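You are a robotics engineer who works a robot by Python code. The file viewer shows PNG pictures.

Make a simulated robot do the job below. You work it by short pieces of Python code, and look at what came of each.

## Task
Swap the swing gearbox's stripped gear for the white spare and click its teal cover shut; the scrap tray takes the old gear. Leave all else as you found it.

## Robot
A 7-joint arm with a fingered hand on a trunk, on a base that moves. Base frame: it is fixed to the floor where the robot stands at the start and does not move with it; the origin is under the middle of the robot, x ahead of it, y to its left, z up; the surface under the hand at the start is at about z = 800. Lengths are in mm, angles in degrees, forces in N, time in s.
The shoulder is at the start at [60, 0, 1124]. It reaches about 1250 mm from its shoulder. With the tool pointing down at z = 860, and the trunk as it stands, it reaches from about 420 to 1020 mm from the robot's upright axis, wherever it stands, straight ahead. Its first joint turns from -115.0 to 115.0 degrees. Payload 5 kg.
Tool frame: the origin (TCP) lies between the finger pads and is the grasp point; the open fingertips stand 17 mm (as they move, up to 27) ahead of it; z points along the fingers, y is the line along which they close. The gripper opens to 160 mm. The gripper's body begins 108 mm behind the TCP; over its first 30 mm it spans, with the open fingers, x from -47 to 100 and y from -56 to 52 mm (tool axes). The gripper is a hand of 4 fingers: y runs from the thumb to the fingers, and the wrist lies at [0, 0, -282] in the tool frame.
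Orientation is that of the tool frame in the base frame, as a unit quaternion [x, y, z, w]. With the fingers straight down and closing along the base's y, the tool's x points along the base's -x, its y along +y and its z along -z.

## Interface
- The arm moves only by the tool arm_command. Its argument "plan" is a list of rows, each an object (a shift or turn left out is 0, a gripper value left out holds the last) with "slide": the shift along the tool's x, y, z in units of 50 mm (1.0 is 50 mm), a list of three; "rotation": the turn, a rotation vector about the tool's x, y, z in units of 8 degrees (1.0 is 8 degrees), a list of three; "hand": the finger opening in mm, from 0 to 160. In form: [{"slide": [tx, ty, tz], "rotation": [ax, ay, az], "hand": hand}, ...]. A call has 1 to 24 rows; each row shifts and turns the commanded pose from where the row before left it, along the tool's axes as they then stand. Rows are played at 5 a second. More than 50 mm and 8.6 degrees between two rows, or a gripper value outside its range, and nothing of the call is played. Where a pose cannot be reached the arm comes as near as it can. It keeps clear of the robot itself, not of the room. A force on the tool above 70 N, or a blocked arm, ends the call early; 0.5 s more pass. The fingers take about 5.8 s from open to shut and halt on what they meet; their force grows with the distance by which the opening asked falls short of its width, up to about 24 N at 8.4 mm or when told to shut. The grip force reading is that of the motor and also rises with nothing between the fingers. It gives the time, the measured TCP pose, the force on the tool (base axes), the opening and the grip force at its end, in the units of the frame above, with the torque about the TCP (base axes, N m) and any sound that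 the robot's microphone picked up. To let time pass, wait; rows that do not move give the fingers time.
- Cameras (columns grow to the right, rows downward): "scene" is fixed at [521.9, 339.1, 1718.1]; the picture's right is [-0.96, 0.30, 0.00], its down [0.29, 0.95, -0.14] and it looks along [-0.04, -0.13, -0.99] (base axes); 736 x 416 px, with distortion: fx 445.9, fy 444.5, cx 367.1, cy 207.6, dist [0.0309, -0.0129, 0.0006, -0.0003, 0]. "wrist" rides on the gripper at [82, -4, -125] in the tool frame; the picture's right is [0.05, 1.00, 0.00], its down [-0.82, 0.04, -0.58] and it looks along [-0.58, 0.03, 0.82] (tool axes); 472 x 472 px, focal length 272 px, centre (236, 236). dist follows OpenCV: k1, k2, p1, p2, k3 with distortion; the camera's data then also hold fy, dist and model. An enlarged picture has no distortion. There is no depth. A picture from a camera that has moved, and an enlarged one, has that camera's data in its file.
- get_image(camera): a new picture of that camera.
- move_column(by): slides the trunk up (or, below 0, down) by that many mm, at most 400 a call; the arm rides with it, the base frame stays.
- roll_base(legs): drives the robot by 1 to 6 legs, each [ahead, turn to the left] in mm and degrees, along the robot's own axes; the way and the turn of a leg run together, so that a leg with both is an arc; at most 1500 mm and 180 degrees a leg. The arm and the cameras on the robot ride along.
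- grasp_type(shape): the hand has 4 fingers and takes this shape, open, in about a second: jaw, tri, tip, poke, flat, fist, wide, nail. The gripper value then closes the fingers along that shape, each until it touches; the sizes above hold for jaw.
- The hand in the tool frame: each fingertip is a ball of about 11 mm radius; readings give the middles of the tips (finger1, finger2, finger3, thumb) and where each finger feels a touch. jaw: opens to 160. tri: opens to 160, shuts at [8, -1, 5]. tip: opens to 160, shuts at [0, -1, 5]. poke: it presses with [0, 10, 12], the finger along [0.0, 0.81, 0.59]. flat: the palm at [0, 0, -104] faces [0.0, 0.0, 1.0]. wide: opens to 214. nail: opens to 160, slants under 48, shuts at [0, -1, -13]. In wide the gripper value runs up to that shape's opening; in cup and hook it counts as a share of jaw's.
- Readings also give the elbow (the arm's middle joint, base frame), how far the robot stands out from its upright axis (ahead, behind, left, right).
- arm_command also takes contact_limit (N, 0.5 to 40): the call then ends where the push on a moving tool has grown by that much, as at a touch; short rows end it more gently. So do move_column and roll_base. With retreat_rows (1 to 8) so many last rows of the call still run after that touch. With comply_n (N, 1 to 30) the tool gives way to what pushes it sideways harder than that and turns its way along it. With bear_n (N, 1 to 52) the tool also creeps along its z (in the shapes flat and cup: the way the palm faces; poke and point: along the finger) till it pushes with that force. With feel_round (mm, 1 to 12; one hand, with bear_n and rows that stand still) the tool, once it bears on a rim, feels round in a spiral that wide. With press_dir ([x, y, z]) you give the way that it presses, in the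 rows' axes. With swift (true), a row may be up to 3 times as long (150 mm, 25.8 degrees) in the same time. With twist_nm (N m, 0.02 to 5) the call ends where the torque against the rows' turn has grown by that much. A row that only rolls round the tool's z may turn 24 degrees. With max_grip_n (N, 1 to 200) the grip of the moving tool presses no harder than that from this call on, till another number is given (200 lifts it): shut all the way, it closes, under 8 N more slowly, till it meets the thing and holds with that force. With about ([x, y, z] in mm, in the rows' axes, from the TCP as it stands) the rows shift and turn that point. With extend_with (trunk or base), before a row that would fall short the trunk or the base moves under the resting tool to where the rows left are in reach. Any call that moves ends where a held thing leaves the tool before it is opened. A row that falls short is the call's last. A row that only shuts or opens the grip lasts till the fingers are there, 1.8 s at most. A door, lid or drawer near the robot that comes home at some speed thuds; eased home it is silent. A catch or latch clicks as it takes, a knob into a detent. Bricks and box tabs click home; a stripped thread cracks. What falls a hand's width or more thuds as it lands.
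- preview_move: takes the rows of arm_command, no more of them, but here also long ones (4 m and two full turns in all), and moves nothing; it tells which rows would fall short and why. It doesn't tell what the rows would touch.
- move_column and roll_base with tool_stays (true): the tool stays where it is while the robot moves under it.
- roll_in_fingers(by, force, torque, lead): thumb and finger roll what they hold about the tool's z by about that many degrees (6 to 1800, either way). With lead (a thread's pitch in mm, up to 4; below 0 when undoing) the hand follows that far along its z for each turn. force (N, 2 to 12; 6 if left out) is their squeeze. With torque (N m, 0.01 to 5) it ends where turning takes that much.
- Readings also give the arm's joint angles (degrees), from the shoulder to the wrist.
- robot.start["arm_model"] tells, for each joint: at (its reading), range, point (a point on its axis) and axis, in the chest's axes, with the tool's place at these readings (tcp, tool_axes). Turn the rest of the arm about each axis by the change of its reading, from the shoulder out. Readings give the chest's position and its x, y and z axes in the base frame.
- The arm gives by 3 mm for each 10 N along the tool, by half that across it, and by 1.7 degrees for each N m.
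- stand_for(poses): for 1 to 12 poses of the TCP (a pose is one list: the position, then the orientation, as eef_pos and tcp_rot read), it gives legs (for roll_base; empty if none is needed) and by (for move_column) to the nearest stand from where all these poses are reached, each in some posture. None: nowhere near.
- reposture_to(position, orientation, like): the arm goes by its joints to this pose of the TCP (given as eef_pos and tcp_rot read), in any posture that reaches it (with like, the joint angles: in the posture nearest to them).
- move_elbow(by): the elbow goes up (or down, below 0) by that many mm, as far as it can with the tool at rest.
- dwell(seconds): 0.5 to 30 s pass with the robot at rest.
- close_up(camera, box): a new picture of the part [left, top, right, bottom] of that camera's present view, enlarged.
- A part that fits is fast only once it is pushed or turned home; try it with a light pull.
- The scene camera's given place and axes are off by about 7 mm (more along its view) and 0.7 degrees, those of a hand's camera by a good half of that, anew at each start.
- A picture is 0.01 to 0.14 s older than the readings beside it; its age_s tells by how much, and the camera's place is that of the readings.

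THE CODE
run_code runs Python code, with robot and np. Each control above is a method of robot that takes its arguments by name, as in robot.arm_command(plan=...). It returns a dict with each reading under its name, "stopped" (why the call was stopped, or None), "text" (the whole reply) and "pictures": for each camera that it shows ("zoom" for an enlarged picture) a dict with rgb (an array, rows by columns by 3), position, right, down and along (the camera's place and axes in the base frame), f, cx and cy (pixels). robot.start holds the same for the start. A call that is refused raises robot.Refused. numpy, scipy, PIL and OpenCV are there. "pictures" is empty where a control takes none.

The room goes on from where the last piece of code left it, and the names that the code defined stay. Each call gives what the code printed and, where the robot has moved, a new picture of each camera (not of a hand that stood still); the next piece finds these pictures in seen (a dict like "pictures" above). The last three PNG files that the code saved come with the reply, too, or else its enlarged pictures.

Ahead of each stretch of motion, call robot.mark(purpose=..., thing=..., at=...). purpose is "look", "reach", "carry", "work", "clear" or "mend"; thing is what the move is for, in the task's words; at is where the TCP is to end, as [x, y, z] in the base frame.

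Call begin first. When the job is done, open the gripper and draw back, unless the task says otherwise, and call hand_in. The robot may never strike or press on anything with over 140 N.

Request:
begin()

```text
The code runs in /workdir/runs/start0.
t: 0.0
eef_pos: [722.6, 138.5, 1040.8]
tcp_rot: [0.0, 1.0, -0.001, 0.0]
force: [-0.4, -0.5, -0.7]
moment: [-0.02, 0.02, -0.02]
gripper_width: 160.1
finger_force: 0.2
shape: jaw
fingertips: [[30.0, 89.8, 6.2], [-0.4, 89.1, 6.5], [-29.9, 89.3, 6.8], [-0.4, -92.2, 3.8]]
joint angles: [-1.3, 28.5, 14.1, 96.2, -8.1, 56.2, -71.7]
elbow: [334.3, 18.8, 1542.3]
trunk travel left (down, up): [-479.0, 511.0]
robot x, y, heading: [-0.7, -2.5, -0.0]
stands out: [786.0, 310.0, 350.0, 350.0]
chest position: [0.7, 1.0, 1123.7]
chest axes: [[1.0, 0.0, -0.0001], [0.0, 1.0, -0.0001], [0.0001, 0.0001, 1.0]]
at 0 s; pictures: scene, wrist
```

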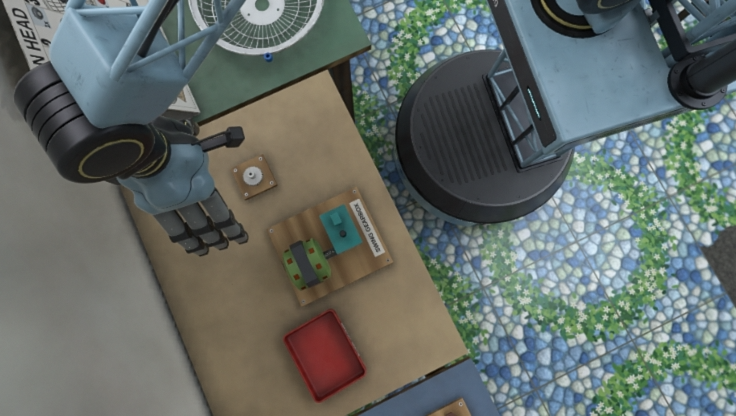

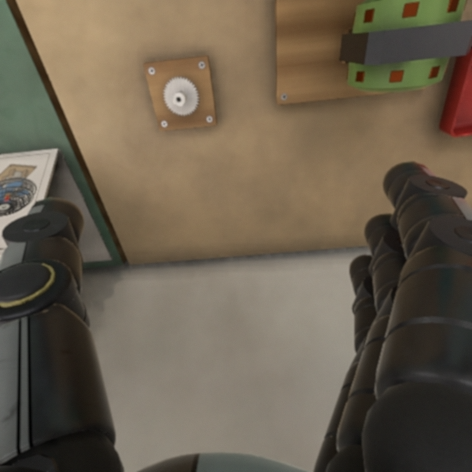

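```python
from PIL import Image
import json
print({k:v for k,v in robot.start.items() if k not in ('pictures','text')})
def sv(p,name):
    Image.fromarray(np.asarray(p['rgb']).astype('uint8')).save(name)
def cu(cam,box,name):
    r=robot.close_up(camera=cam,box=box)
    p=r['pictures']['zoom']; sv(p,name)
    print({k:v for k,v in p.items() if k!='rgb'}, p['rgb'].shape)
    return p
z1=cu('scene',[260,180,400,310],'z1.png')
z2=cu('scene',[305,195,375,265],'z2.png')
z3=cu('scene',[220,145,290,210],'z3.png')
```

```text
{'stopped': None, 't': 0.0, 'eef_pos': [722.6, 138.5, 1040.8], 'tcp_rot': [0.0, 1.0, -0.001, 0.0], 'force': [-0.4, -0.5, -0.7], 'moment': [-0.02, 0.02, -0.02], 'gripper_width': 160.1, 'finger_force': 0.2, 'shape': 'jaw', 'fingertips': [[30.0, 89.8, 6.2], [-0.4, 89.1, 6.5], [-29.9, 89.3, 6.8], [-0.4, -92.2, 3.8]], 'joint angles': [-1.3, 28.5, 14.1, 96.2, -8.1, 56.2, -71.7], 'elbow': [334.3, 18.8, 1542.3], 'trunk travel left (down, up)': [-479.0, 511.0], 'robot x, y, heading': [-0.7, -2.5, -0.0], 'stands out': [786.0, 310.0, 350.0, 350.0], 'chest position': [0.7, 1.0, 1123.7], 'chest axes': [[1.0, 0.0, -0.0001], [0.0, 1.0, -0.0001], [0.0001, 0.0001, 1.0]], 'arm_model': {'at': [-1.3, 28.53, 14.09, 96.2, -8.12, 56.25, -71.74], 'range': [[-112.0, 112.0], [-18.0, 155.0], [-147.0, 147.0], [2.0, 147.0], [-164.0, 164.0], [-115.0, 115.0], [-172.0, 172.0]], 'point': [[59.9, -0.1, -99.9], [59.9, -0.1, 0.1], [131.4, 1.5, 131.7], [334.8, 16.6, 418.7], [475.7, 56.6, 372.3], [723.2, 138.1, 198.3], [723.3, 138.1, 128.3]], 'axis': [[0.0001, 0.0001, -1.0], [-0.0227, 0.9997, 0.0001], [0.4775, 0.0107, 0.8786], [-0.2358, 0.9648, 0.1164], [0.7899, 0.2601, -0.5554], [-0.3134, 0.9496, -0.001], [0.0006, -0.0009, -1.0]], 'slides': [False, False, False, False, False, False, False],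 'tcp': [723.4, 137.9, -83.4], 'tool_axes': [[-1.0, 0.0, -0.0006], [0.0, 1.0, -0.0009], [0.0006, -0.0009, -1.0]]}}
{'position': array([ 521.9,  339.1, 1718.1]), 'right': array([-0.9551,  0.2963,  0.    ]), 'down': array([ 0.2933,  0.9455, -0.1412]), 'along': array([-0.0418, -0.1349, -0.99  ]), 'f': 1424.6, 'cx': 486.1, 'cy': 88.5, 'age_s': 0.022} (416, 736, 3)
{'position': array([ 521.9,  339.1, 1718.1]), 'right': array([-0.9551,  0.2963,  0.    ]), 'down': array([ 0.2933,  0.9455, -0.1412]), 'along': array([-0.0418, -0.1349, -0.99  ]), 'f': 2642.6, 'cx': 528.1, 'cy': 74.9, 'age_s': 0.022} (416, 736, 3)
{'position': array([ 521.9,  339.1, 1718.1]), 'right': array([-0.9551,  0.2963,  0.    ]), 'down': array([ 0.2933,  0.9455, -0.1412]), 'along': array([-0.0418, -0.1349, -0.99  ]), 'f': 2847.4, 'cx': 1081.7, 'cy': 400.5, 'age_s': 0.022} (416, 736, 3)
at 0 s; pictures: z1.png, z2.png, z3.png
```

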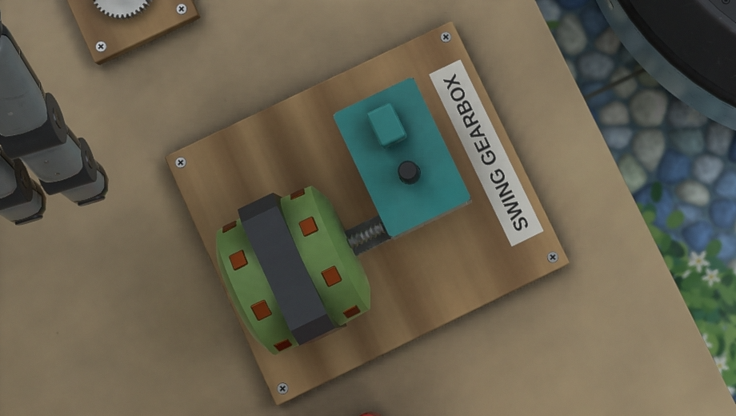

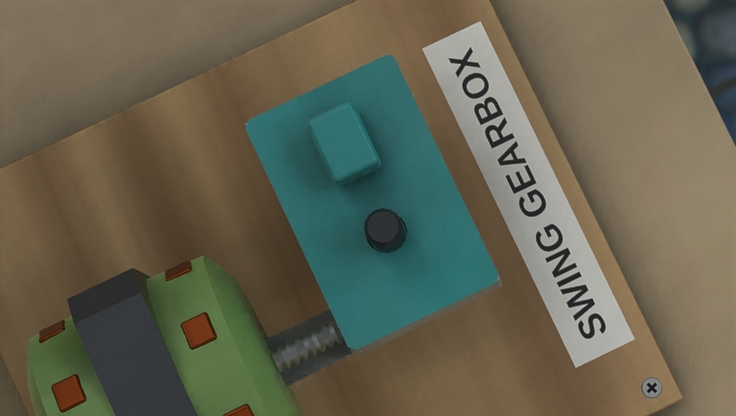

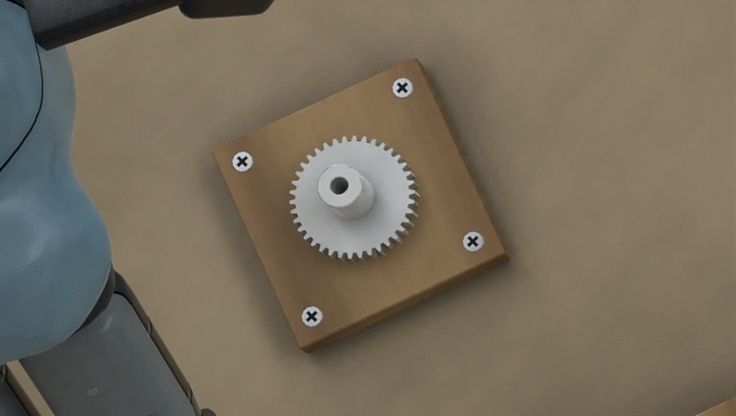

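```python
w1=cu('wrist',[135,45,225,135],'w1.png')
w2=cu('wrist',[260,0,472,150],'w2.png')
z4=cu('scene',[265,295,385,410],'z4.png')
P0=robot.start['pictures']
for c in P0: print(c,{k:v for k,v in P0[c].items() if k!='rgb'})
```

```text
{'position': array([ 641.9,  134.5, 1166.1]), 'right': array([-0.0517,  0.9987, -0.0019]), 'down': array([0.8151, 0.0432, 0.5778]), 'along': array([ 0.5771,  0.0283, -0.8162]), 'f': 1424.3, 'cx': 529.7, 'cy': 1001.7, 'age_s': 0.045} (472, 472, 3)
{'position': array([ 641.9,  134.5, 1166.1]), 'right': array([-0.0517,  0.9987, -0.0019]), 'down': array([0.8151, 0.0432, 0.5778]), 'along': array([ 0.5771,  0.0283, -0.8162]), 'f': 604.7, 'cx': -53.4, 'cy': 525.4, 'age_s': 0.045} (472, 472, 3)
{'position': array([ 521.9,  339.1, 1718.1]), 'right': array([-0.9551,  0.2963,  0.    ]), 'down': array([ 0.2933,  0.9455, -0.1412]), 'along': array([-0.0418, -0.1349, -0.99  ]), 'f': 1623.4, 'cx': 520.6, 'cy': -318.3, 'age_s': 0.022} (416, 736, 3)
scene {'position': array([ 521.9,  339.1, 1718.1]), 'right': array([-0.9551,  0.2963,  0.    ]), 'down': array([ 0.2933,  0.9455, -0.1412]), 'along': array([-0.0418, -0.1349, -0.99  ]), 'f': 445.9, 'cx': 367.1, 'cy': 207.6, 'fy': 444.5, 'dist': array([ 0.0309, -0.0129,  0.0006, -0.0003,  0.    ]), 'model': 'radial', 'age_s': 0.022}
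wrist {'position': array([ 641.9,  134.5, 1166.1]), 'right': array([-0.0517,  0.9987, -0.0019]), 'down': array([0.8151, 0.0432, 0.5778]), 'along': array([ 0.5771,  0.0283, -0.8162]), 'f': 271.6, 'cx': 236.0, 'cy': 236.0, 'age_s': 0.045}
at 0 s; pictures: w1.png, w2.png, z4.png
```

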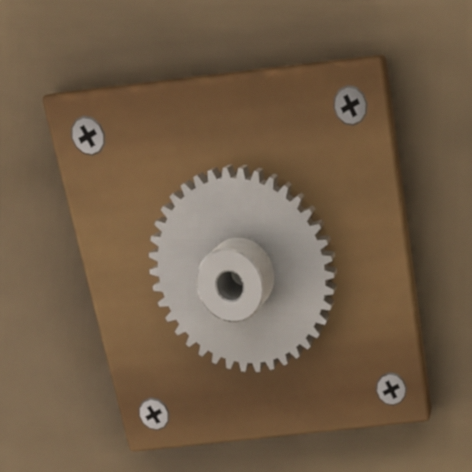

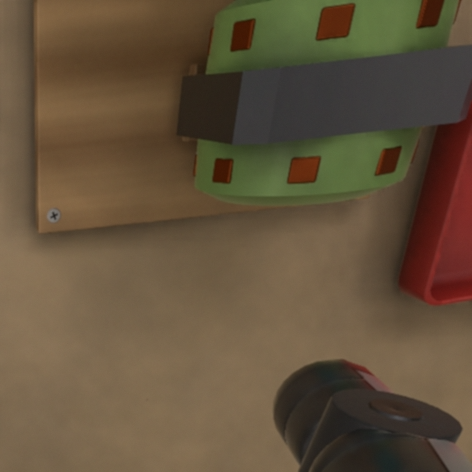

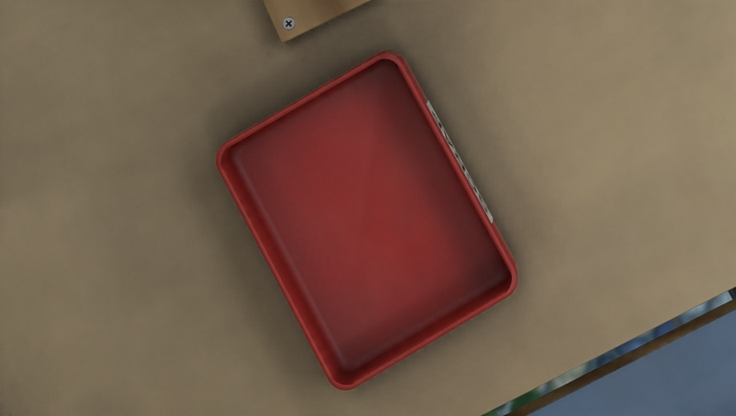

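```python
from scipy.spatial.transform import Rotation as Rot
np.set_printoptions(precision=2,suppress=True)
def ray(p,u,v):
    d=np.array(p['along'])+np.array(p['right'])*(u-p['cx'])/p['f']+np.array(p['down'])*(v-p['cy'])/p.get('fy',p['f'])
    return np.array(p['position'],float),d/np.linalg.norm(d)
def tri(*obs):
    A=np.zeros((3,3));b=np.zeros(3);R=[ray(*o) for o in obs]
    for o,d in R:
        M=np.eye(3)-np.outer(d,d);A+=M;b+=M@o
    X=np.linalg.solve(A,b)
    return X,[round(float(np.linalg.norm(np.cross(X-o,d))),2) for o,d in R]
def onz(p,u,v,z):
    o,d=ray(p,u,v);return o+d*(z-o[2])/d[2]
def proj(p,X):
    d=np.array(X,float)-p['position'];z=d@p['along']
    return np.array([p['cx']+p['f']*(d@p['right'])/z,p['cy']+p.get('fy',p['f'])*(d@p['down'])/z])
for a,b in [((402,88),(88,135)),((242,161),(153,414)),((312,316),(391,389)),((473,241),(350,105)),((339,185),(229,285))]:
    print(tri((z3,*a),(w1,*b)), onz(z3,*a,812),onz(w1,*b,812))
print(tri((z1,180,162),(w2,53,215)),onz(z1,180,162,812),onz(w2,53,215,812))
for z in (812,):
    for uv in [(180,162),(446,37),(553,257),(283,388)]: print('board',onz(z1,*uv,z))
for z in (845,):
    for uv in [(245,123),(393,53),(500,281),(353,351),(386,231)]: print('cover',onz(z2,*uv,z))
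for z in (865,):
    for uv in [(308,119),(351,100),(379,162),(337,181),(382,226)]: print('grip',onz(z2,*uv,z))
for uv in [(213,155),(395,46),(523,285),(338,395)]: print('tray',onz(z4,*uv,825))
```

```text
(array([682.5 ,  11.94, 693.83]), [2.3, 2.3]) [665.09  51.42 812.  ] [671.37  41.15 812.  ]
(array([748.4 ,  25.67, 707.52]), [4.27, 4.27]) [721.24  59.52 812.  ] [727.37  49.29 812.  ]
(array([728.65, 100.65, 752.16]), [3.19, 3.19]) [712.78 115.7  812.  ] [718.9  105.38 812.  ]
(array([667.09,  89.52, 742.05]), [0.16, 0.16]) [656.55 107.33 812.  ] [663.05  97.01 812.  ]
(array([709.73,  54.22, 733.49]), [1.74, 1.74]) [693.19  76.57 812.  ] [698.82  69.13 812.  ]
(array([692.41, 197.87, 776.31]), [1.88, 1.88]) [684.13 203.01 812.  ] [689.49 192.35 812.  ]
board [684.13 203.01 812.  ]
board [498.42 175.87 812.  ]
board [475.13 330.86 812.  ]
board [660.55 358.32 812.  ]
cover [579.83 207.65 845.  ]
cover [525.96 199.69 845.  ]
cover [514.25 283.01 845.  ]
cover [567.2  290.66 845.  ]
cover [545.41 256.03 845.  ]
grip [558.56 215.48 865.  ]
grip [543.41 213.65 865.  ]
grip [540.56 235.79 865.  ]
grip [555.35 237.68 865.  ]
grip [545.64 256.   865.  ]
tray [716.5  412.39 825.  ]
tray [607.49 386.61 825.  ]
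tray [578.26 524.93 825.  ]
tray [687.02 548.96 825.  ]
at 0 s; pictures: none, as the robot has not moved
```

```python
S={'r':robot.start}
LOG=[]
def show(r,keys=('t','stopped','eef_pos','tcp_rot','force','moment','gripper_width','finger_force','fingertips')):
    S['r']=r; LOG.append(r)
    print(r['text'])
def pose():
    r=S['r'];return np.array(r['eef_pos'],float),Rot.from_quat(r['tcp_rot'])
def Rdown(yaw_y):
    # tool z down, tool y at angle yaw_y (deg) in the base frame
    a=np.radians(yaw_y);y=np.array([np.cos(a),np.sin(a),0]);z=np.array([0,0,-1.]);return Rot.from_matrix(np.c_[np.cross(y,z),y,z])
def rows_from(poses,hands=None,start=None):
    p,R=start if start else pose();rows=[]
    for i,(q,Q) in enumerate(poses):
        row={'slide':(R.inv().apply(np.array(q)-p)/50).tolist(),'rotation':(np.degrees((R.inv()*Q).as_rotvec())/8).tolist()}
        if hands is not None and hands[i] is not None: row['hand']=float(hands[i])
        rows.append(row);p,R=np.array(q,float),Q
    return rows
def line(q,Q=None,n=None,step=30,ease=True,start=None):
    p,R=start if start else pose();q=np.array(q,float);Q=R if Q is None else Q
    rv=(R.inv()*Q).as_rotvec();k=1.5 if ease else 1
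    if n is None:n=int(max(1,np.ceil(k*np.linalg.norm(q-p)/step),np.ceil(k*np.degrees(np.linalg.norm(rv))/8.2)))
    out=[]
    for i in range(1,n+1):
        s=i/n
        if ease:s=s*s*(3-2*s)
        out.append((p+(q-p)*s,R*Rot.from_rotvec(rv*s)))
    return out
robot.mark(purpose='reach',thing='teal cover',at=[553,218,865])
show(robot.grasp_type(shape='tip'))
```

```text
t: 0.9
eef_pos: [722.6, 138.5, 1040.8]
tcp_rot: [0.0, 1.0, -0.001, 0.0]
force: [0.2, 0.4, -0.2]
moment: [-0.01, 0.01, 0.0]
gripper_width: 160.1
finger_force: 0.0
shape: tip
fingertips: [[29.3, 122.7, -12.8], [-0.4, 89.1, 6.5], [-30.0, 122.7, -13.3], [-0.3, -93.6, 4.3]]
joint angles: [-1.3, 28.5, 14.1, 96.2, -8.1, 56.2, -71.7]
elbow: [334.3, 18.8, 1542.3]
trunk travel left (down, up): [-479.0, 511.0]
robot x, y, heading: [-0.7, -2.5, -0.0]
stands out: [786.0, 310.0, 350.0, 350.0]
chest position: [0.7, 1.0, 1123.7]
chest axes: [[1.0, 0.0, -0.0001], [0.0, 1.0, -0.0001], [0.0001, 0.0001, 1.0]]
at 1 s; pictures: scene, wrist
```

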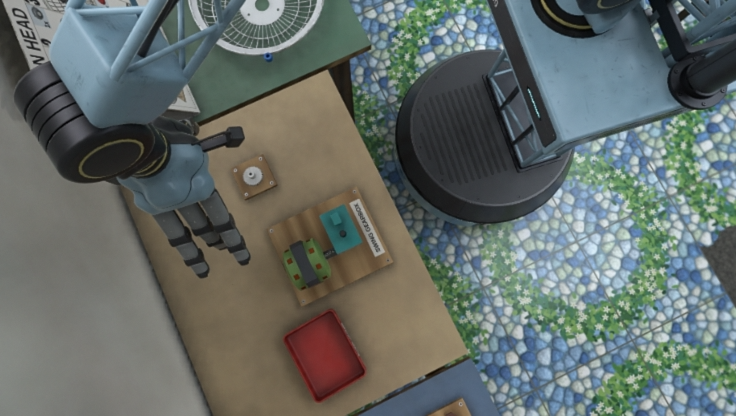

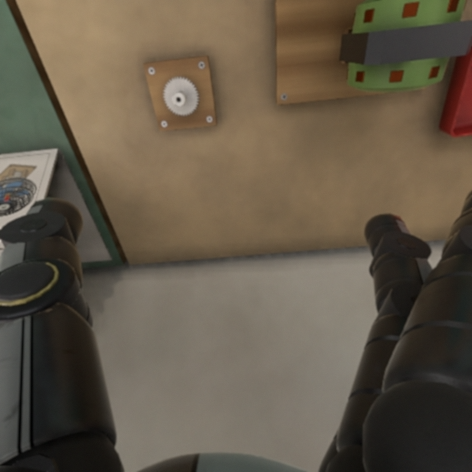

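```python
print(robot.preview_move(plan=rows_from(line([553,218,865],Rdown(188.4),n=14,ease=False)))['text'])
ps=line([610,190,985],Rdown(135),n=10)
show(robot.arm_command(plan=rows_from(ps,np.linspace(154,105,10))))
A0=robot.get_image(camera='wrist')['pictures']['wrist']
print(proj(A0,[550,240,845]),proj(A0,[695,75,830]))
```

```text
every row is in reach
fingertips at the last pose, as now bent (base frame): [[437.0, 170.0, 878.0], [465.0, 205.0, 858.0], [428.0, 229.0, 878.0], [646.0, 231.0, 861.0]]
t: 3.4
eef_pos: [610.4, 189.4, 986.0]
tcp_rot: [-0.383, 0.924, -0.001, 0.002]
force: [-0.3, -0.2, 0.1]
moment: [-0.02, 0.02, 0.01]
gripper_width: 109.7
finger_force: 3.5
shape: tip
fingertips: [[30.5, 121.7, -12.2], [0.0, 63.8, 5.6], [-29.1, 122.9, -11.7], [0.4, -68.2, 4.2]]
joint angles: [1.7, 24.3, 25.3, 113.6, -14.7, 44.9, -103.0]
elbow: [303.5, 10.2, 1564.4]
joints allow a turn about the tool's z of: [340.0, -110.0]
trunk travel left (down, up): [-479.0, 511.0]
robot x, y, heading: [-0.7, -2.5, -0.0]
stands out: [690.0, 310.0, 350.0, 350.0]
chest position: [0.6, 1.0, 1123.7]
chest axes: [[1.0, 0.0, 0.0], [0.0, 1.0, -0.0001], [0.0, 0.0001, 1.0]]
[318.58 143.42] [ 91.4  111.62]
at 3 s; pictures: scene, wrist
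```

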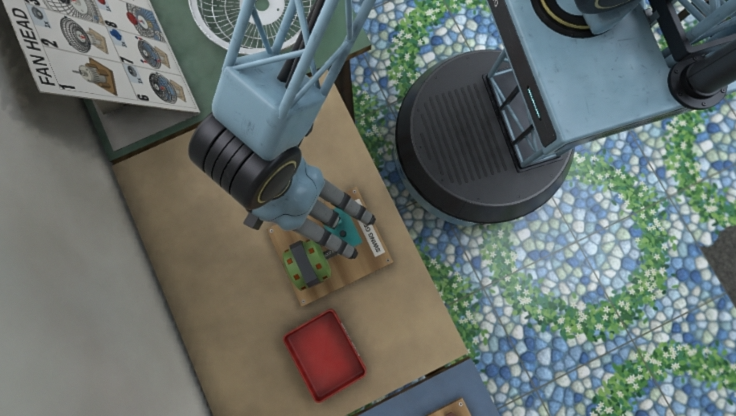

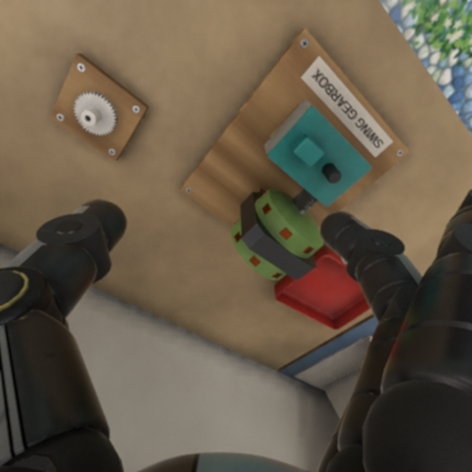

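```python
poseA=pose()
a1=cu('wrist',[255,90,380,215],'a1.png')
a2=cu('wrist',[40,45,160,165],'a2.png')
a3=cu('wrist',[170,15,425,270],'a3.png')
```

```text
{'position': array([ 556.1,  128.8, 1110.7]), 'right': array([-0.74,  0.67, -0.  ]), 'down': array([0.55, 0.61, 0.58]), 'along': array([ 0.39,  0.43, -0.82]), 'f': 1025.5, 'cx': -71.7, 'cy': 551.3, 'age_s': 0.028} (472, 472, 3)
{'position': array([ 556.1,  128.8, 1110.7]), 'right': array([-0.74,  0.67, -0.  ]), 'down': array([0.55, 0.61, 0.58]), 'along': array([ 0.39,  0.43, -0.82]), 'f': 1068.2, 'cx': 770.9, 'cy': 751.3, 'age_s': 0.028} (472, 472, 3)
{'position': array([ 556.1,  128.8, 1110.7]), 'right': array([-0.74,  0.67, -0.  ]), 'down': array([0.55, 0.61, 0.58]), 'along': array([ 0.39,  0.43, -0.82]), 'f': 502.7, 'cx': 122.2, 'cy': 409.1, 'age_s': 0.028} (472, 472, 3)
at 3 s; pictures: a1.png, a2.png, a3.png
```

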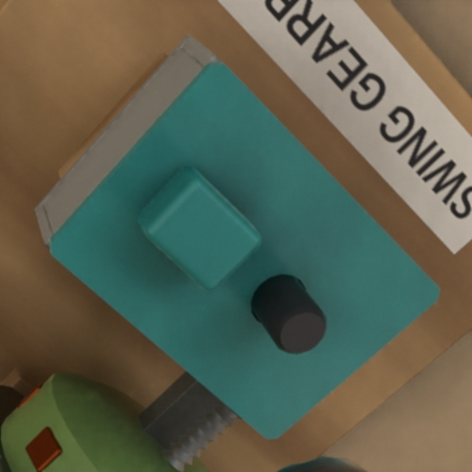

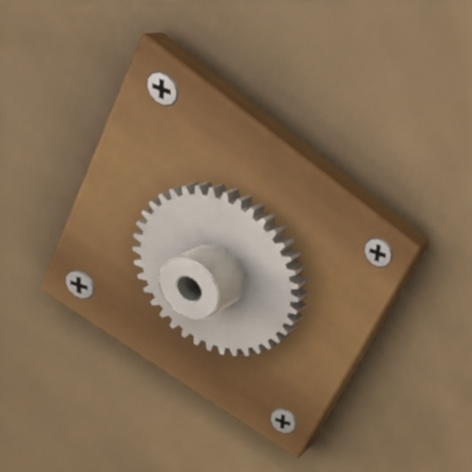

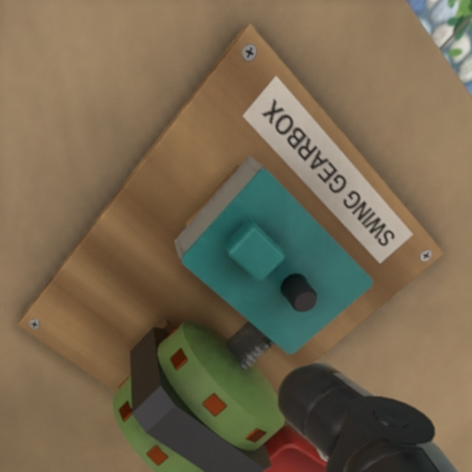

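```python
c1=cu('scene',[0,0,210,125],'c1.png')
a4=cu('wrist',[220,175,380,335],'a4.png')
```

```text
{'position': array([ 521.9,  339.1, 1718.1]), 'right': array([-0.96,  0.3 ,  0.  ]), 'down': array([ 0.29,  0.95, -0.14]), 'along': array([-0.04, -0.13, -0.99]), 'f': 1486.7, 'cx': 1228.9, 'cy': 688.7, 'age_s': 0.039} (416, 736, 3)
{'position': array([ 556.1,  128.8, 1110.7]), 'right': array([-0.74,  0.67, -0.  ]), 'down': array([0.55, 0.61, 0.58]), 'along': array([ 0.39,  0.43, -0.82]), 'f': 801.2, 'cx': 47.2, 'cy': 179.9, 'age_s': 0.028} (472, 472, 3)
at 3 s; pictures: c1.png, a4.png
```

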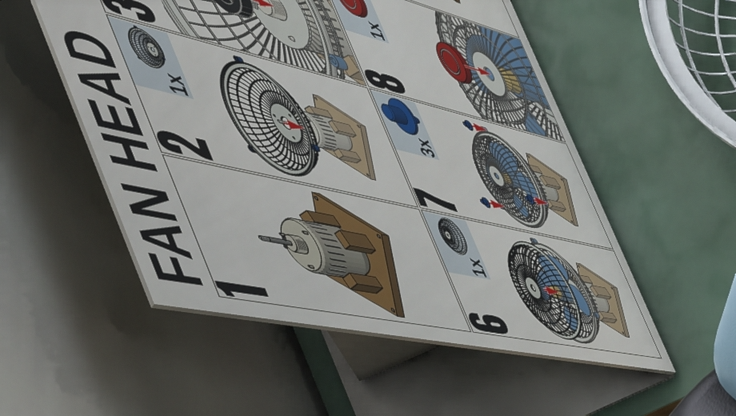

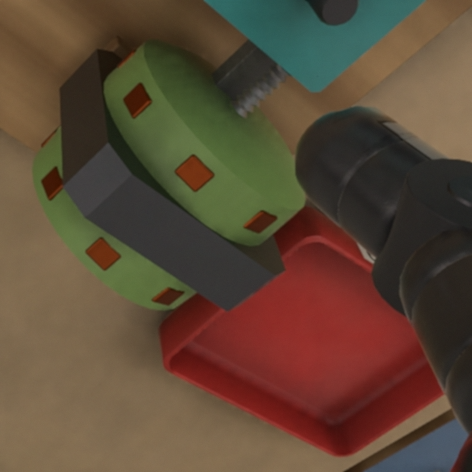

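```python
import cv2
from scipy.optimize import least_squares
def screw(p,u,v,r):
    im=p['rgb'].astype(float);x0,y0=int(u-r),int(v-r);x0=max(x0,0);y0=max(y0,0)
    c=im[y0:int(v+r)+1,x0:int(u+r)+1]
    c=cv2.resize(c,None,fx=4,fy=4,interpolation=cv2.INTER_CUBIC)
    s=(c[...,0]-c[...,2])
    edge=np.median(np.r_[s[0],s[-1],s[:,0],s[:,-1]])
    m=(s<edge*0.55).astype('uint8')
    cs,_=cv2.findContours(m,cv2.RETR_EXTERNAL,cv2.CHAIN_APPROX_NONE)
    c0=cv2.convexHull(max(cs,key=cv2.contourArea));M=cv2.moments(c0)
    return (x0+(M['m10']/M['m00']+.5)/4,y0+(M['m01']/M['m00']+.5)/4)
OBS=[]  # name, pic, u, v, sigma
def tag(p,cam,ps=None): p['cam']=cam;p['pose']=ps;return p
pose0=(np.array(robot.start['eef_pos']),Rot.from_quat(robot.start['tcp_rot']))
for p in (z1,z2,z3,z4):tag(p,'scene')
for p in (w1,w2):tag(p,'wrist',pose0)
for p in (a1,a2,a3,a4):tag(p,'wrist',poseA)
def add(n,p,u,v,s=1.5): OBS.append((n,p,u,v,s))
def adds(n,p,u,v,r):
    q=screw(p,u,v,r);print(n,np.round(q,1),(u,v));OBS.append((n,p,q[0],q[1],0.7))
for n,a,b,c in [('sA',(402,88),(88,135),(162,89)),('sB',(242,161),(153,414),(79,285)),('sC',(312,316),(391,389),(283,421)),('sD',(473,241),(350,105),(377,252))]:
    adds(n,z3,*a,15);adds(n,w1,*b,23);adds(n,a2,*c,20)
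adds('gA',z1,446,37,9);adds('gB',z1,180,162,9);adds('gC',z1,283,388,9);adds('gD',z1,553,257,9)
adds('gB',w2,53,215,11);adds('gA',a3,249,52,11);adds('gB',a3,34,324,8);adds('gD',a3,426,256,9)
add('hub',z3,339.5,185.5);add('hub',w1,229.5,285.5);add('hub',a2,189,289)
add('knob',z2,382,226);add('knob',a1,302,332)
add('cA',z2,393,53,2);add('cA',a1,219,61,2)
add('cB',z2,244,124,2);add('cB',a1,49,251,2)
add('cC',z2,353,351,2);add('cC',a1,271,443,2)
add('cD',z2,500,281,2);add('cD',a1,443,296,2)
add('blk',z2,344,140,2);add('blk',a1,204,233,2)
add('m1',z1,308,225,2);add('m1',a4,194,172,2)
add('m2',z1,238,259,2);add('m2',a4,103,254,2)
add('m3',z1,331,276,2);add('m3',a4,260,222,2)
CAL={'wrist':np.zeros(6),'scene':np.zeros(6)}
def corr(p,c=None):
    c=CAL[p['cam']] if c is None else c
    M=np.c_[p['right'],p['down'],p['along']];M2=M@Rot.from_rotvec(np.radians(c[3:])).as_matrix()
    q=dict(p);q['position']=np.array(p['position'])+M@c[:3];q['right'],q['down'],q['along']=M2.T;return q
PT={}
def ba(verbose=True,planes=(('sA','sB','sC','sD'),('gA','gB','gC','gD'),('cA','cB','cC','cD'))):
    names=sorted({o[0] for o in OBS});x0=[CAL['wrist'],CAL['scene']]
    for n in names:
        o=[o for o in OBS if o[0]==n][-1];x0.append(PT.get(n,onz(o[1],o[2],o[3],820)))
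    x0=np.concatenate(x0);ix={n:12+3*i for i,n in enumerate(names)}
    def res(x):
        c={'wrist':x[:6],'scene':x[6:12]};r=[];cache={}
        for n,p,u,v,s in OBS:
            if id(p) not in cache:cache[id(p)]=corr(p,c[p['cam']])
            r+=list((proj(cache[id(p)],x[ix[n]:ix[n]+3])-(u,v))/s)
        r+=list(x[:3]/2.5)+list(x[3:6]/0.3)+list(x[6:9]/[5,5,9])+list(x[9:12]/0.5)
        for pl in planes:
            zs=np.array([x[ix[n]+2] for n in pl if n in ix]);r+=list((zs-zs.mean())/0.15)
        r+=[(x[ix[n]+2]-830)/300 for n in names]
        return np.array(r)
    s=least_squares(res,x0,loss='soft_l1',f_scale=2);x=s.x
    C=np.sqrt(np.diag(np.linalg.pinv(s.jac.T@s.jac)))
    CAL['wrist']=x[:6];CAL['scene']=x[6:12]
    for n in names:PT[n]=x[ix[n]:ix[n]+3]
    if verbose:
        print('cost',s.cost,len(OBS));print(CAL,C[:12])
        for n in names:print(n,PT[n],C[ix[n]:ix[n]+3],[np.round(s.fun[2*i:2*i+2]*o[4],1).tolist() for i,o in enumerate(OBS) if o[0]==n])
ba()
```

```text
sA [402.9  88. ] (402, 88)
sA [ 88.1 135.5] (88, 135)
sA [162.6  88.5] (162, 89)
sB [242.9 161.8] (242, 161)
sB [154.  413.7] (153, 414)
sB [ 80.1 284.4] (79, 285)
sC [312.3 316.6] (312, 316)
sC [391.3 388.9] (391, 389)
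sC [283.4 420.8] (283, 421)
sD [473.3 241.7] (473, 241)
sD [350.4 105.2] (350, 105)
sD [378.4 252.3] (377, 252)
gA [445.8  37.2] (446, 37)
gB [180.7 162.5] (180, 162)
gC [282.7 388.5] (283, 388)
gD [552.7 257.2] (553, 257)
gB [ 53.9 215.6] (53, 215)
gA [249.3  52.6] (249, 52)
gB [ 34.5 324.1] (34, 324)
gD [425.7 255.5] (426, 256)
cost 5.906933215244978 41
{'wrist': array([ 5.4 , -1.26, -1.65, -0.13,  0.31,  0.21]), 'scene': array([-4.51,  2.1 ,  7.33,  0.23, -0.17,  0.02])} [1.36 1.79 2.3  0.2  0.24 0.24 3.57 3.89 6.91 0.26 0.23 0.28]
blk [554.33 225.6  890.15] [1.08 2.15 3.91] [[-0.2, 0.1], [0.1, -0.1]]
cA [532.18 202.07 878.74] [1.09 1.93 3.77] [[-1.2, 0.9], [0.5, -0.7]]
cB [583.42 209.93 878.75] [0.96 1.98 3.77] [[0.4, 0.6], [-0.4, -0.3]]
cC [571.61 288.57 878.74] [1.32 2.78 3.77] [[-1.9, 0.2], [1.2, -0.6]]
cD [520.73 281.29 878.74] [1.45 2.73 3.77] [[-0.6, -0.1], [0.4, 0.0]]
gA [504.76 173.04 814.76] [1.21 1.73 4.36] [[0.1, -0.1], [-0.0, 0.1]]
gB [688.04 200.29 814.76] [1.3  1.94 4.36] [[0.2, -0.1], [0.2, 0.1], [-0.1, -0.1]]
gC [665.32 353.8  814.76] [1.81 3.56 4.36] [[0.0, 0.0]]
gD [481.87 326.46 814.76] [1.9  3.32 4.35] [[0.1, -0.0], [-0.1, 0.0]]
hub [693.47  81.1  836.06] [1.16 0.93 4.46] [[-0.1, 0.3], [0.0, -0.2], [-0.2, -0.1]]
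knob [550.35 255.71 897.74] [1.19 2.42 3.67] [[0.3, -0.1], [-0.2, 0.1]]
m1 [612.51 269.65 904.33] [1.37 2.7  3.94] [[0.5, -0.0], [-0.3, 0.1]]
m2 [655.39 276.36 904.52] [1.61 2.77 3.93] [[0.6, 0.1], [-0.3, 0.1]]
m3 [608.27 300.83 904.1 ] [1.46 3.01 3.87] [[0.3, -0.0], [-0.2, 0.1]]
sA [669.88  48.93 812.58] [0.88 0.57 4.57] [[-0.2, -0.2], [0.0, -0.1], [0.1, 0.1]]
sB [725.68  57.26 812.58] [1.41 0.82 4.56] [[0.0, -0.1], [-0.0, 0.0], [0.0, 0.0]]
sC [717.35 113.07 812.58] [1.4  1.2  4.56] [[0.1, 0.1], [-0.1, 0.1], [-0.0, -0.0]]
sD [661.54 104.74 812.58] [0.88 1.01 4.56] [[0.1, -0.0], [0.1, 0.0], [-0.1, -0.0]]
at 3 s; pictures: none, as the robot has not moved
```

```python
robot.mark(purpose='reach',thing='teal cover',at=[554,226,895])
YAW=188.5
ps=line([554.3,225.6,940],Rdown(YAW),n=11)
show(robot.arm_command(plan=rows_from(ps,np.linspace(98,42,11))))
B0=robot.get_image(camera='wrist')['pictures']['wrist']
```

```text
t: 6.1
eef_pos: [554.6, 227.2, 939.3]
tcp_rot: [0.757, -0.653, 0.001, 0.001]
force: [-0.6, 0.5, -0.6]
moment: [-0.03, 0.03, 0.04]
gripper_width: 45.1
finger_force: 1.8
shape: tip
fingertips: [[29.8, 119.9, -10.8], [-0.1, 31.8, 5.8], [-30.3, 119.5, -10.9], [-0.1, -35.9, 4.1]]
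joint angles: [6.3, 27.7, 37.2, 120.5, -26.2, 39.9, -140.2]
elbow: [325.1, -4.5, 1550.8]
joints allow a turn about the tool's z of: [360.0, -70.0]
trunk travel left (down, up): [-479.0, 511.0]
robot x, y, heading: [-0.7, -2.5, -0.0]
stands out: [642.0, 310.0, 350.0, 350.0]
chest position: [0.7, 1.0, 1123.7]
chest axes: [[1.0, 0.0, -0.0001], [0.0, 1.0, -0.0001], [0.0001, 0.0001, 1.0]]
at 6 s; pictures: scene, wrist
```

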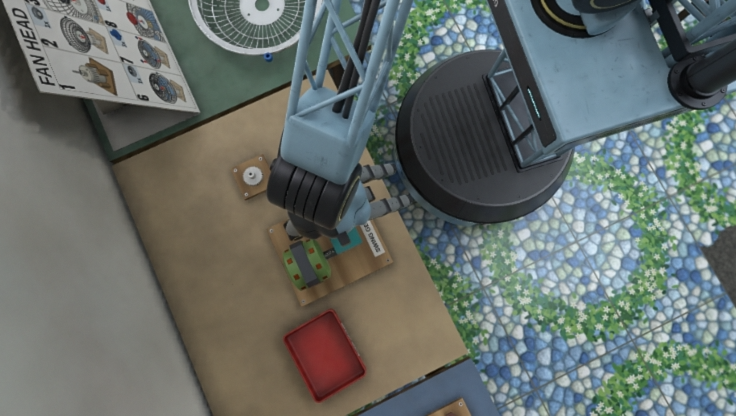

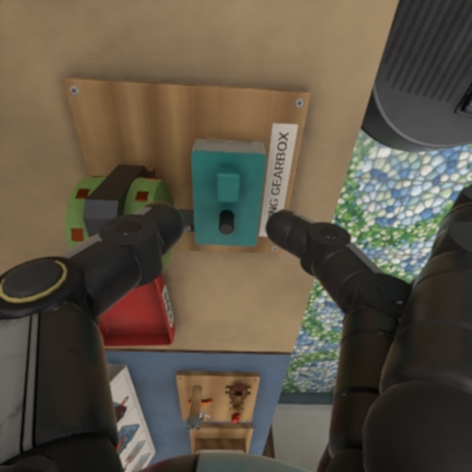

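```python
def wz(box,name,up=2):
    p=robot.close_up(camera='wrist',box=[float(b) for b in box])['pictures']['zoom'];tag(p,'wrist',pose())
    if name: Image.fromarray(p['rgb'].astype('uint8')).resize((472*up,472*up),Image.BICUBIC).save(name)
    return p
def sz(box,name,up=1):
    p=robot.close_up(camera='scene',box=[float(b) for b in box])['pictures']['zoom'];tag(p,'scene',pose())
    if name: Image.fromarray(p['rgb'].astype('uint8')).resize((736*up,416*up),Image.BICUBIC).save(name)
    return p
b1=wz([168,130,290,252],'b1.png')
b2=wz([35,50,115,130],None);b3=wz([260,63,340,143],None);b4=wz([235,205,315,285],'b4.png',1)
b5=wz([60,160,190,345],'b5.png',1)
for n,p in (('gB',b2),('gA',b3)):
    uv=proj(corr(p),PT[n]);adds(n,p,*uv,42)
print(proj(corr(b4),PT['gD']))
for n in ('cA','cB','cC','cD','blk','knob'):print(n,2*proj(corr(b1),PT[n]))
```

```text
gB [232.6 239.3] (np.float64(215.27949322333006), np.float64(242.7289925665409))
gA [232.4 235.7] (np.float64(215.07429043152231), np.float64(241.45106093622496))
[221.71 261.56]
cA [733.09 206.69]
cB [154.21 180.65]
cC [190.73 891.31]
cD [652.28 910.53]
blk [441.35 452.94]
knob [424.91 777.12]
at 6 s; pictures: b1.png, b4.png, b5.png
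```

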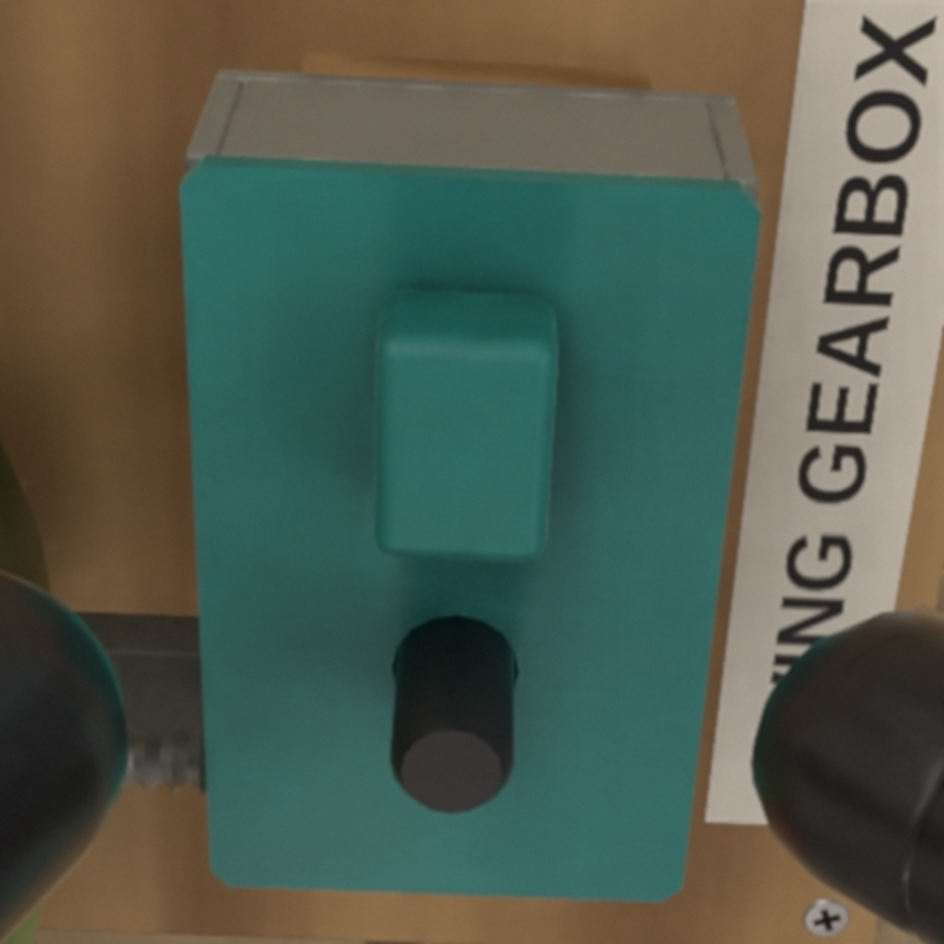

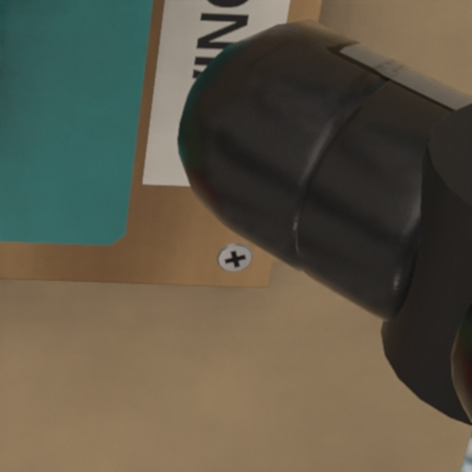

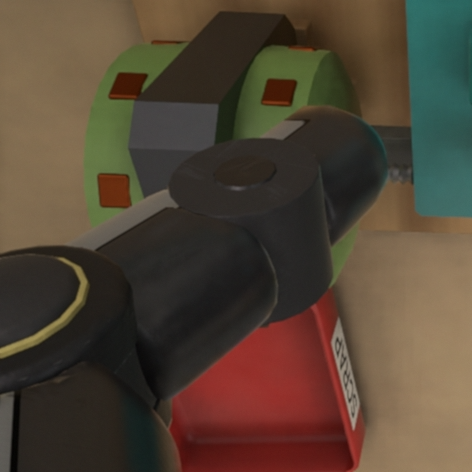

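```python
adds('gD',b4,235,258,21)
add('cA',b1,762/2,197/2,2);add('cB',b1,180/2,170/2,2);add('cC',b1,211/2,886/2,1.5);add('cD',b1,683/2,902/2,1.5)
add('blk',b1,466/2,447/2,2);add('knob',b1,451/2,771/2,1)
add('m2',b5,114,190,2)
ba()
p,R=pose()
print(R.inv().apply(b1['position']-p), R.inv().apply(corr(b1)['position']-p))
def draw_tips(pic,name,up=2):
    p,R=pic['pose'];im=cv2.resize(pic['rgb'].astype('uint8'),None,fx=up,fy=up,interpolation=cv2.INTER_CUBIC);c=corr(pic)
    for t in (S['r']['fingertips'][1],S['r']['fingertips'][3]):
        X=p+R.apply(t);d=X-c['position'];d/=np.linalg.norm(d);e1=np.cross(d,[0,0,1]);e1/=np.linalg.norm(e1);e2=np.cross(d,e1)
        for a in np.arange(0,6.28,0.1):
            u=proj(c,X+11.2*(np.cos(a)*e1+np.sin(a)*e2))*up;cv2.circle(im,(int(u[0]),int(u[1])),1,(255,255,0),-1)
    Image.fromarray(im).save(name)
b6=wz([130,130,320,320],None);draw_tips(b6,'b6.png')
```

```text
gD [235.  257.3] (235, 258)
cost 13.434304717651438 51
{'wrist': array([ 3.51, -2.75, -3.58, -0.27,  0.44, -0.02]), 'scene': array([-5.29,  0.66, 16.21,  0.41, -0.24, -0.19])} [0.74 1.92 2.62 0.13 0.15 0.1  3.05 3.47 4.15 0.23 0.21 0.12]
blk [554.24 221.94 893.41] [0.39 0.65 3.46] [[-0.6, 0.4], [-0.2, 0.3], [0.7, -0.0]]
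cA [532.38 198.43 882.13] [0.37 0.44 3.3 ] [[-1.4, 0.6], [0.2, -1.1], [-0.1, 0.6]]
cB [583.02 206.4  882.13] [0.41 0.47 3.3 ] [[-0.2, 0.5], [-0.9, -0.8], [0.2, 0.7]]
cC [571.05 284.19 882.13] [0.47 0.79 3.3 ] [[-2.1, 0.9], [0.7, -1.0], [0.3, 0.1]]
cD [520.32 276.39 882.12] [0.48 0.78 3.3 ] [[0.6, -1.3], [0.9, -2.4], [-2.0, 0.8]]
gA [505.7  169.81 819.46] [0.35 0.28 3.34] [[-0.2, 0.2], [-0.1, 0.5], [0.2, -0.1]]
gB [685.85 197.73 819.48] [0.43 0.38 3.33] [[0.5, 0.6], [0.2, 0.1], [0.8, -0.4], [-0.1, -0.2]]
gC [662.93 348.45 819.47] [0.8  0.99 3.34] [[-0.0, 0.0]]
gD [482.28 320.73 819.46] [0.6  0.9  3.33] [[0.1, -0.2], [-0.2, -0.4], [-0.1, 0.2]]
hub [691.53  80.06 841.84] [0.49 0.42 3.47] [[-0.0, -0.0], [-0.1, -0.0], [0.1, 0.1]]
knob [550.06 251.6  900.85] [0.38 0.67 3.3 ] [[0.4, -0.1], [-0.5, -0.3], [-0.1, 0.2]]
m1 [611.38 265.59 907.82] [0.83 1.13 3.66] [[0.3, -0.0], [-0.1, 0.1]]
m2 [653.62 272.44 907.45] [0.93 1.11 3.51] [[0.5, 0.3], [-0.1, -1.3], [-0.8, 0.6]]
m3 [607.03 296.33 907.71] [0.81 1.23 3.58] [[0.1, -0.0], [-0.1, 0.0]]
sA [668.45  48.37 818.89] [0.29 0.26 3.27] [[-0.1, -0.1], [0.2, 0.0], [0.0, -0.2]]
sB [723.34  56.77 818.87] [0.39 0.37 3.27] [[0.1, -0.0], [0.0, -0.1], [-0.1, 0.1]]
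sC [714.91 111.64 818.88] [0.4  0.36 3.27] [[0.1, -0.1], [-0.3, 0.1], [0.2, 0.2]]
sD [660.01 103.22 818.88] [0.28 0.27 3.27] [[0.0, -0.2], [-0.1, 0.2], [0.3, 0.0]]
[  82.43   -2.66 -124.77] [  86.92    0.61 -126.11]
at 6 s; pictures: b6.png
```

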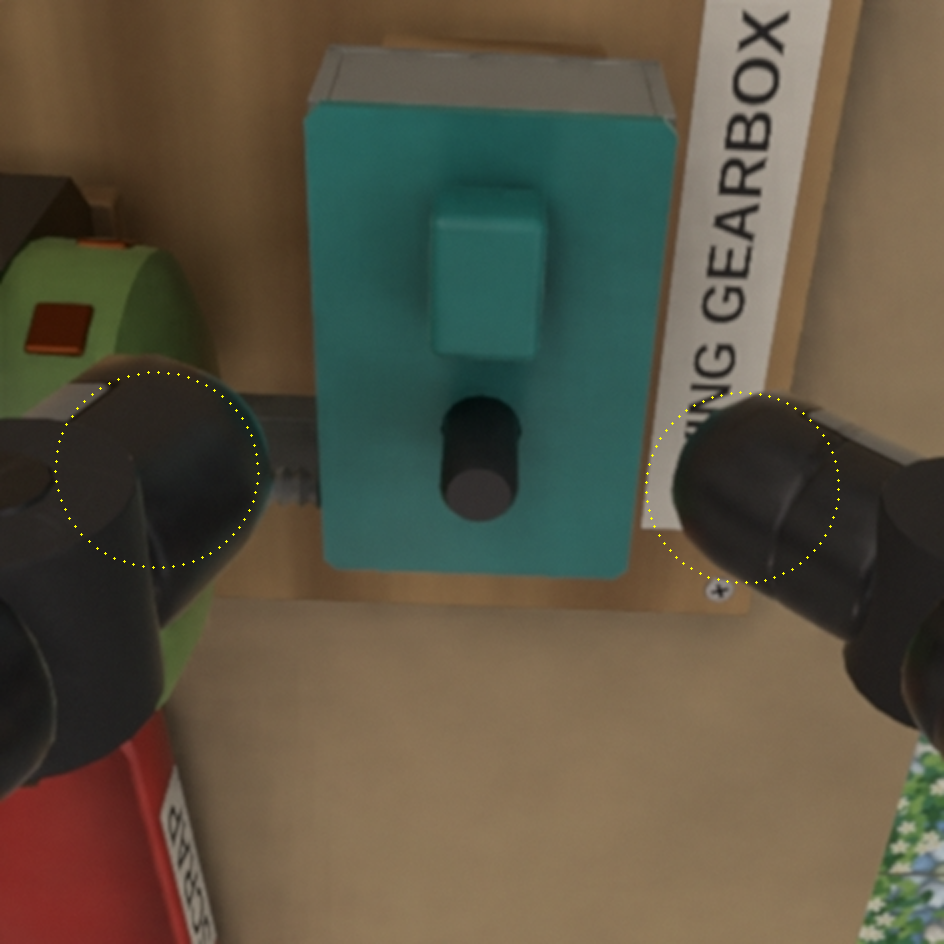

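```python
np.set_printoptions(precision=3,suppress=True)
r=robot.get_image(camera='wrist');print(r['text']);print([k for k in r])
for pic in (w1,a1,b1,tag(r['pictures']['wrist'],'wrist',pose()),tag(LOG[-1]['pictures']['wrist'],'wrist',pose()) if LOG[-1]['pictures'] else b1):
    p,R=pic['pose']
    print(pic['position'],R.inv().apply(pic['position']-p),R.inv().apply(pic['right']),R.inv().apply(pic['down']),R.inv().apply(pic['along']))
def height(pic,uv_ref,zref,uv):
    c=corr(pic);X=onz(c,*uv_ref,zref)
    s=least_squares(lambda z:proj(c,[X[0],X[1],z[0]])-uv,[zref]);return X,s.x,s.fun
print(height(a2,(418,247),818.5,(430,241)),height(a2,(147,35),818.5,(162,32)))
print(height(z3,(505,252),818.5,(511,261)))
```

```text
taken
['stopped', 'text', 'taken', 'pictures']
[ 641.9  134.5 1166.1] [  80.7     -4.251 -125.292] [ 0.052  0.999 -0.   ] [-0.815  0.042 -0.578] [-0.577  0.03   0.816]
[ 556.1  128.8 1110.7] [  80.883   -4.836 -124.922] [ 0.051  0.999 -0.001] [-0.817  0.041 -0.576] [-0.575  0.03   0.818]
[ 569.3  146.4 1064.3] [  82.435   -2.66  -124.768] [ 0.053  0.999 -0.   ] [-0.816  0.043 -0.577] [-0.576  0.031  0.817]
[ 569.3  146.4 1064.3] [  82.435   -2.66  -124.768] [ 0.053  0.999 -0.   ] [-0.816  0.043 -0.577] [-0.576  0.031  0.817]
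[ 569.3  146.4 1064.3] [  82.435   -2.66  -124.768] [ 0.053  0.999 -0.   ] [-0.816  0.043 -0.577] [-0.576  0.031  0.817]
(array([651.751, 109.03 , 818.5  ]), array([808.103]), array([-1.406, -1.888])) (array([661.809,  40.453, 818.5  ]), array([811.008]), array([0.143, 1.862]))
(array([651.413, 109.316, 818.5  ]), array([806.492]), array([ 1.53 , -1.561]))
at 6 s; pictures: none, as the robot has not moved
```

```python
f1=wz([125,185,205,265],'f1.png');f2=wz([245,188,325,268],'f2.png')
for p,n in ((f1,'f1.png'),(f2,'f2.png')):
    im=(255*(p['rgb']/255.)**0.55).astype('uint8');Image.fromarray(im).resize((944,944),Image.BICUBIC).save(n)
```

```text
at 6 s; pictures: f1.png, f2.png
```

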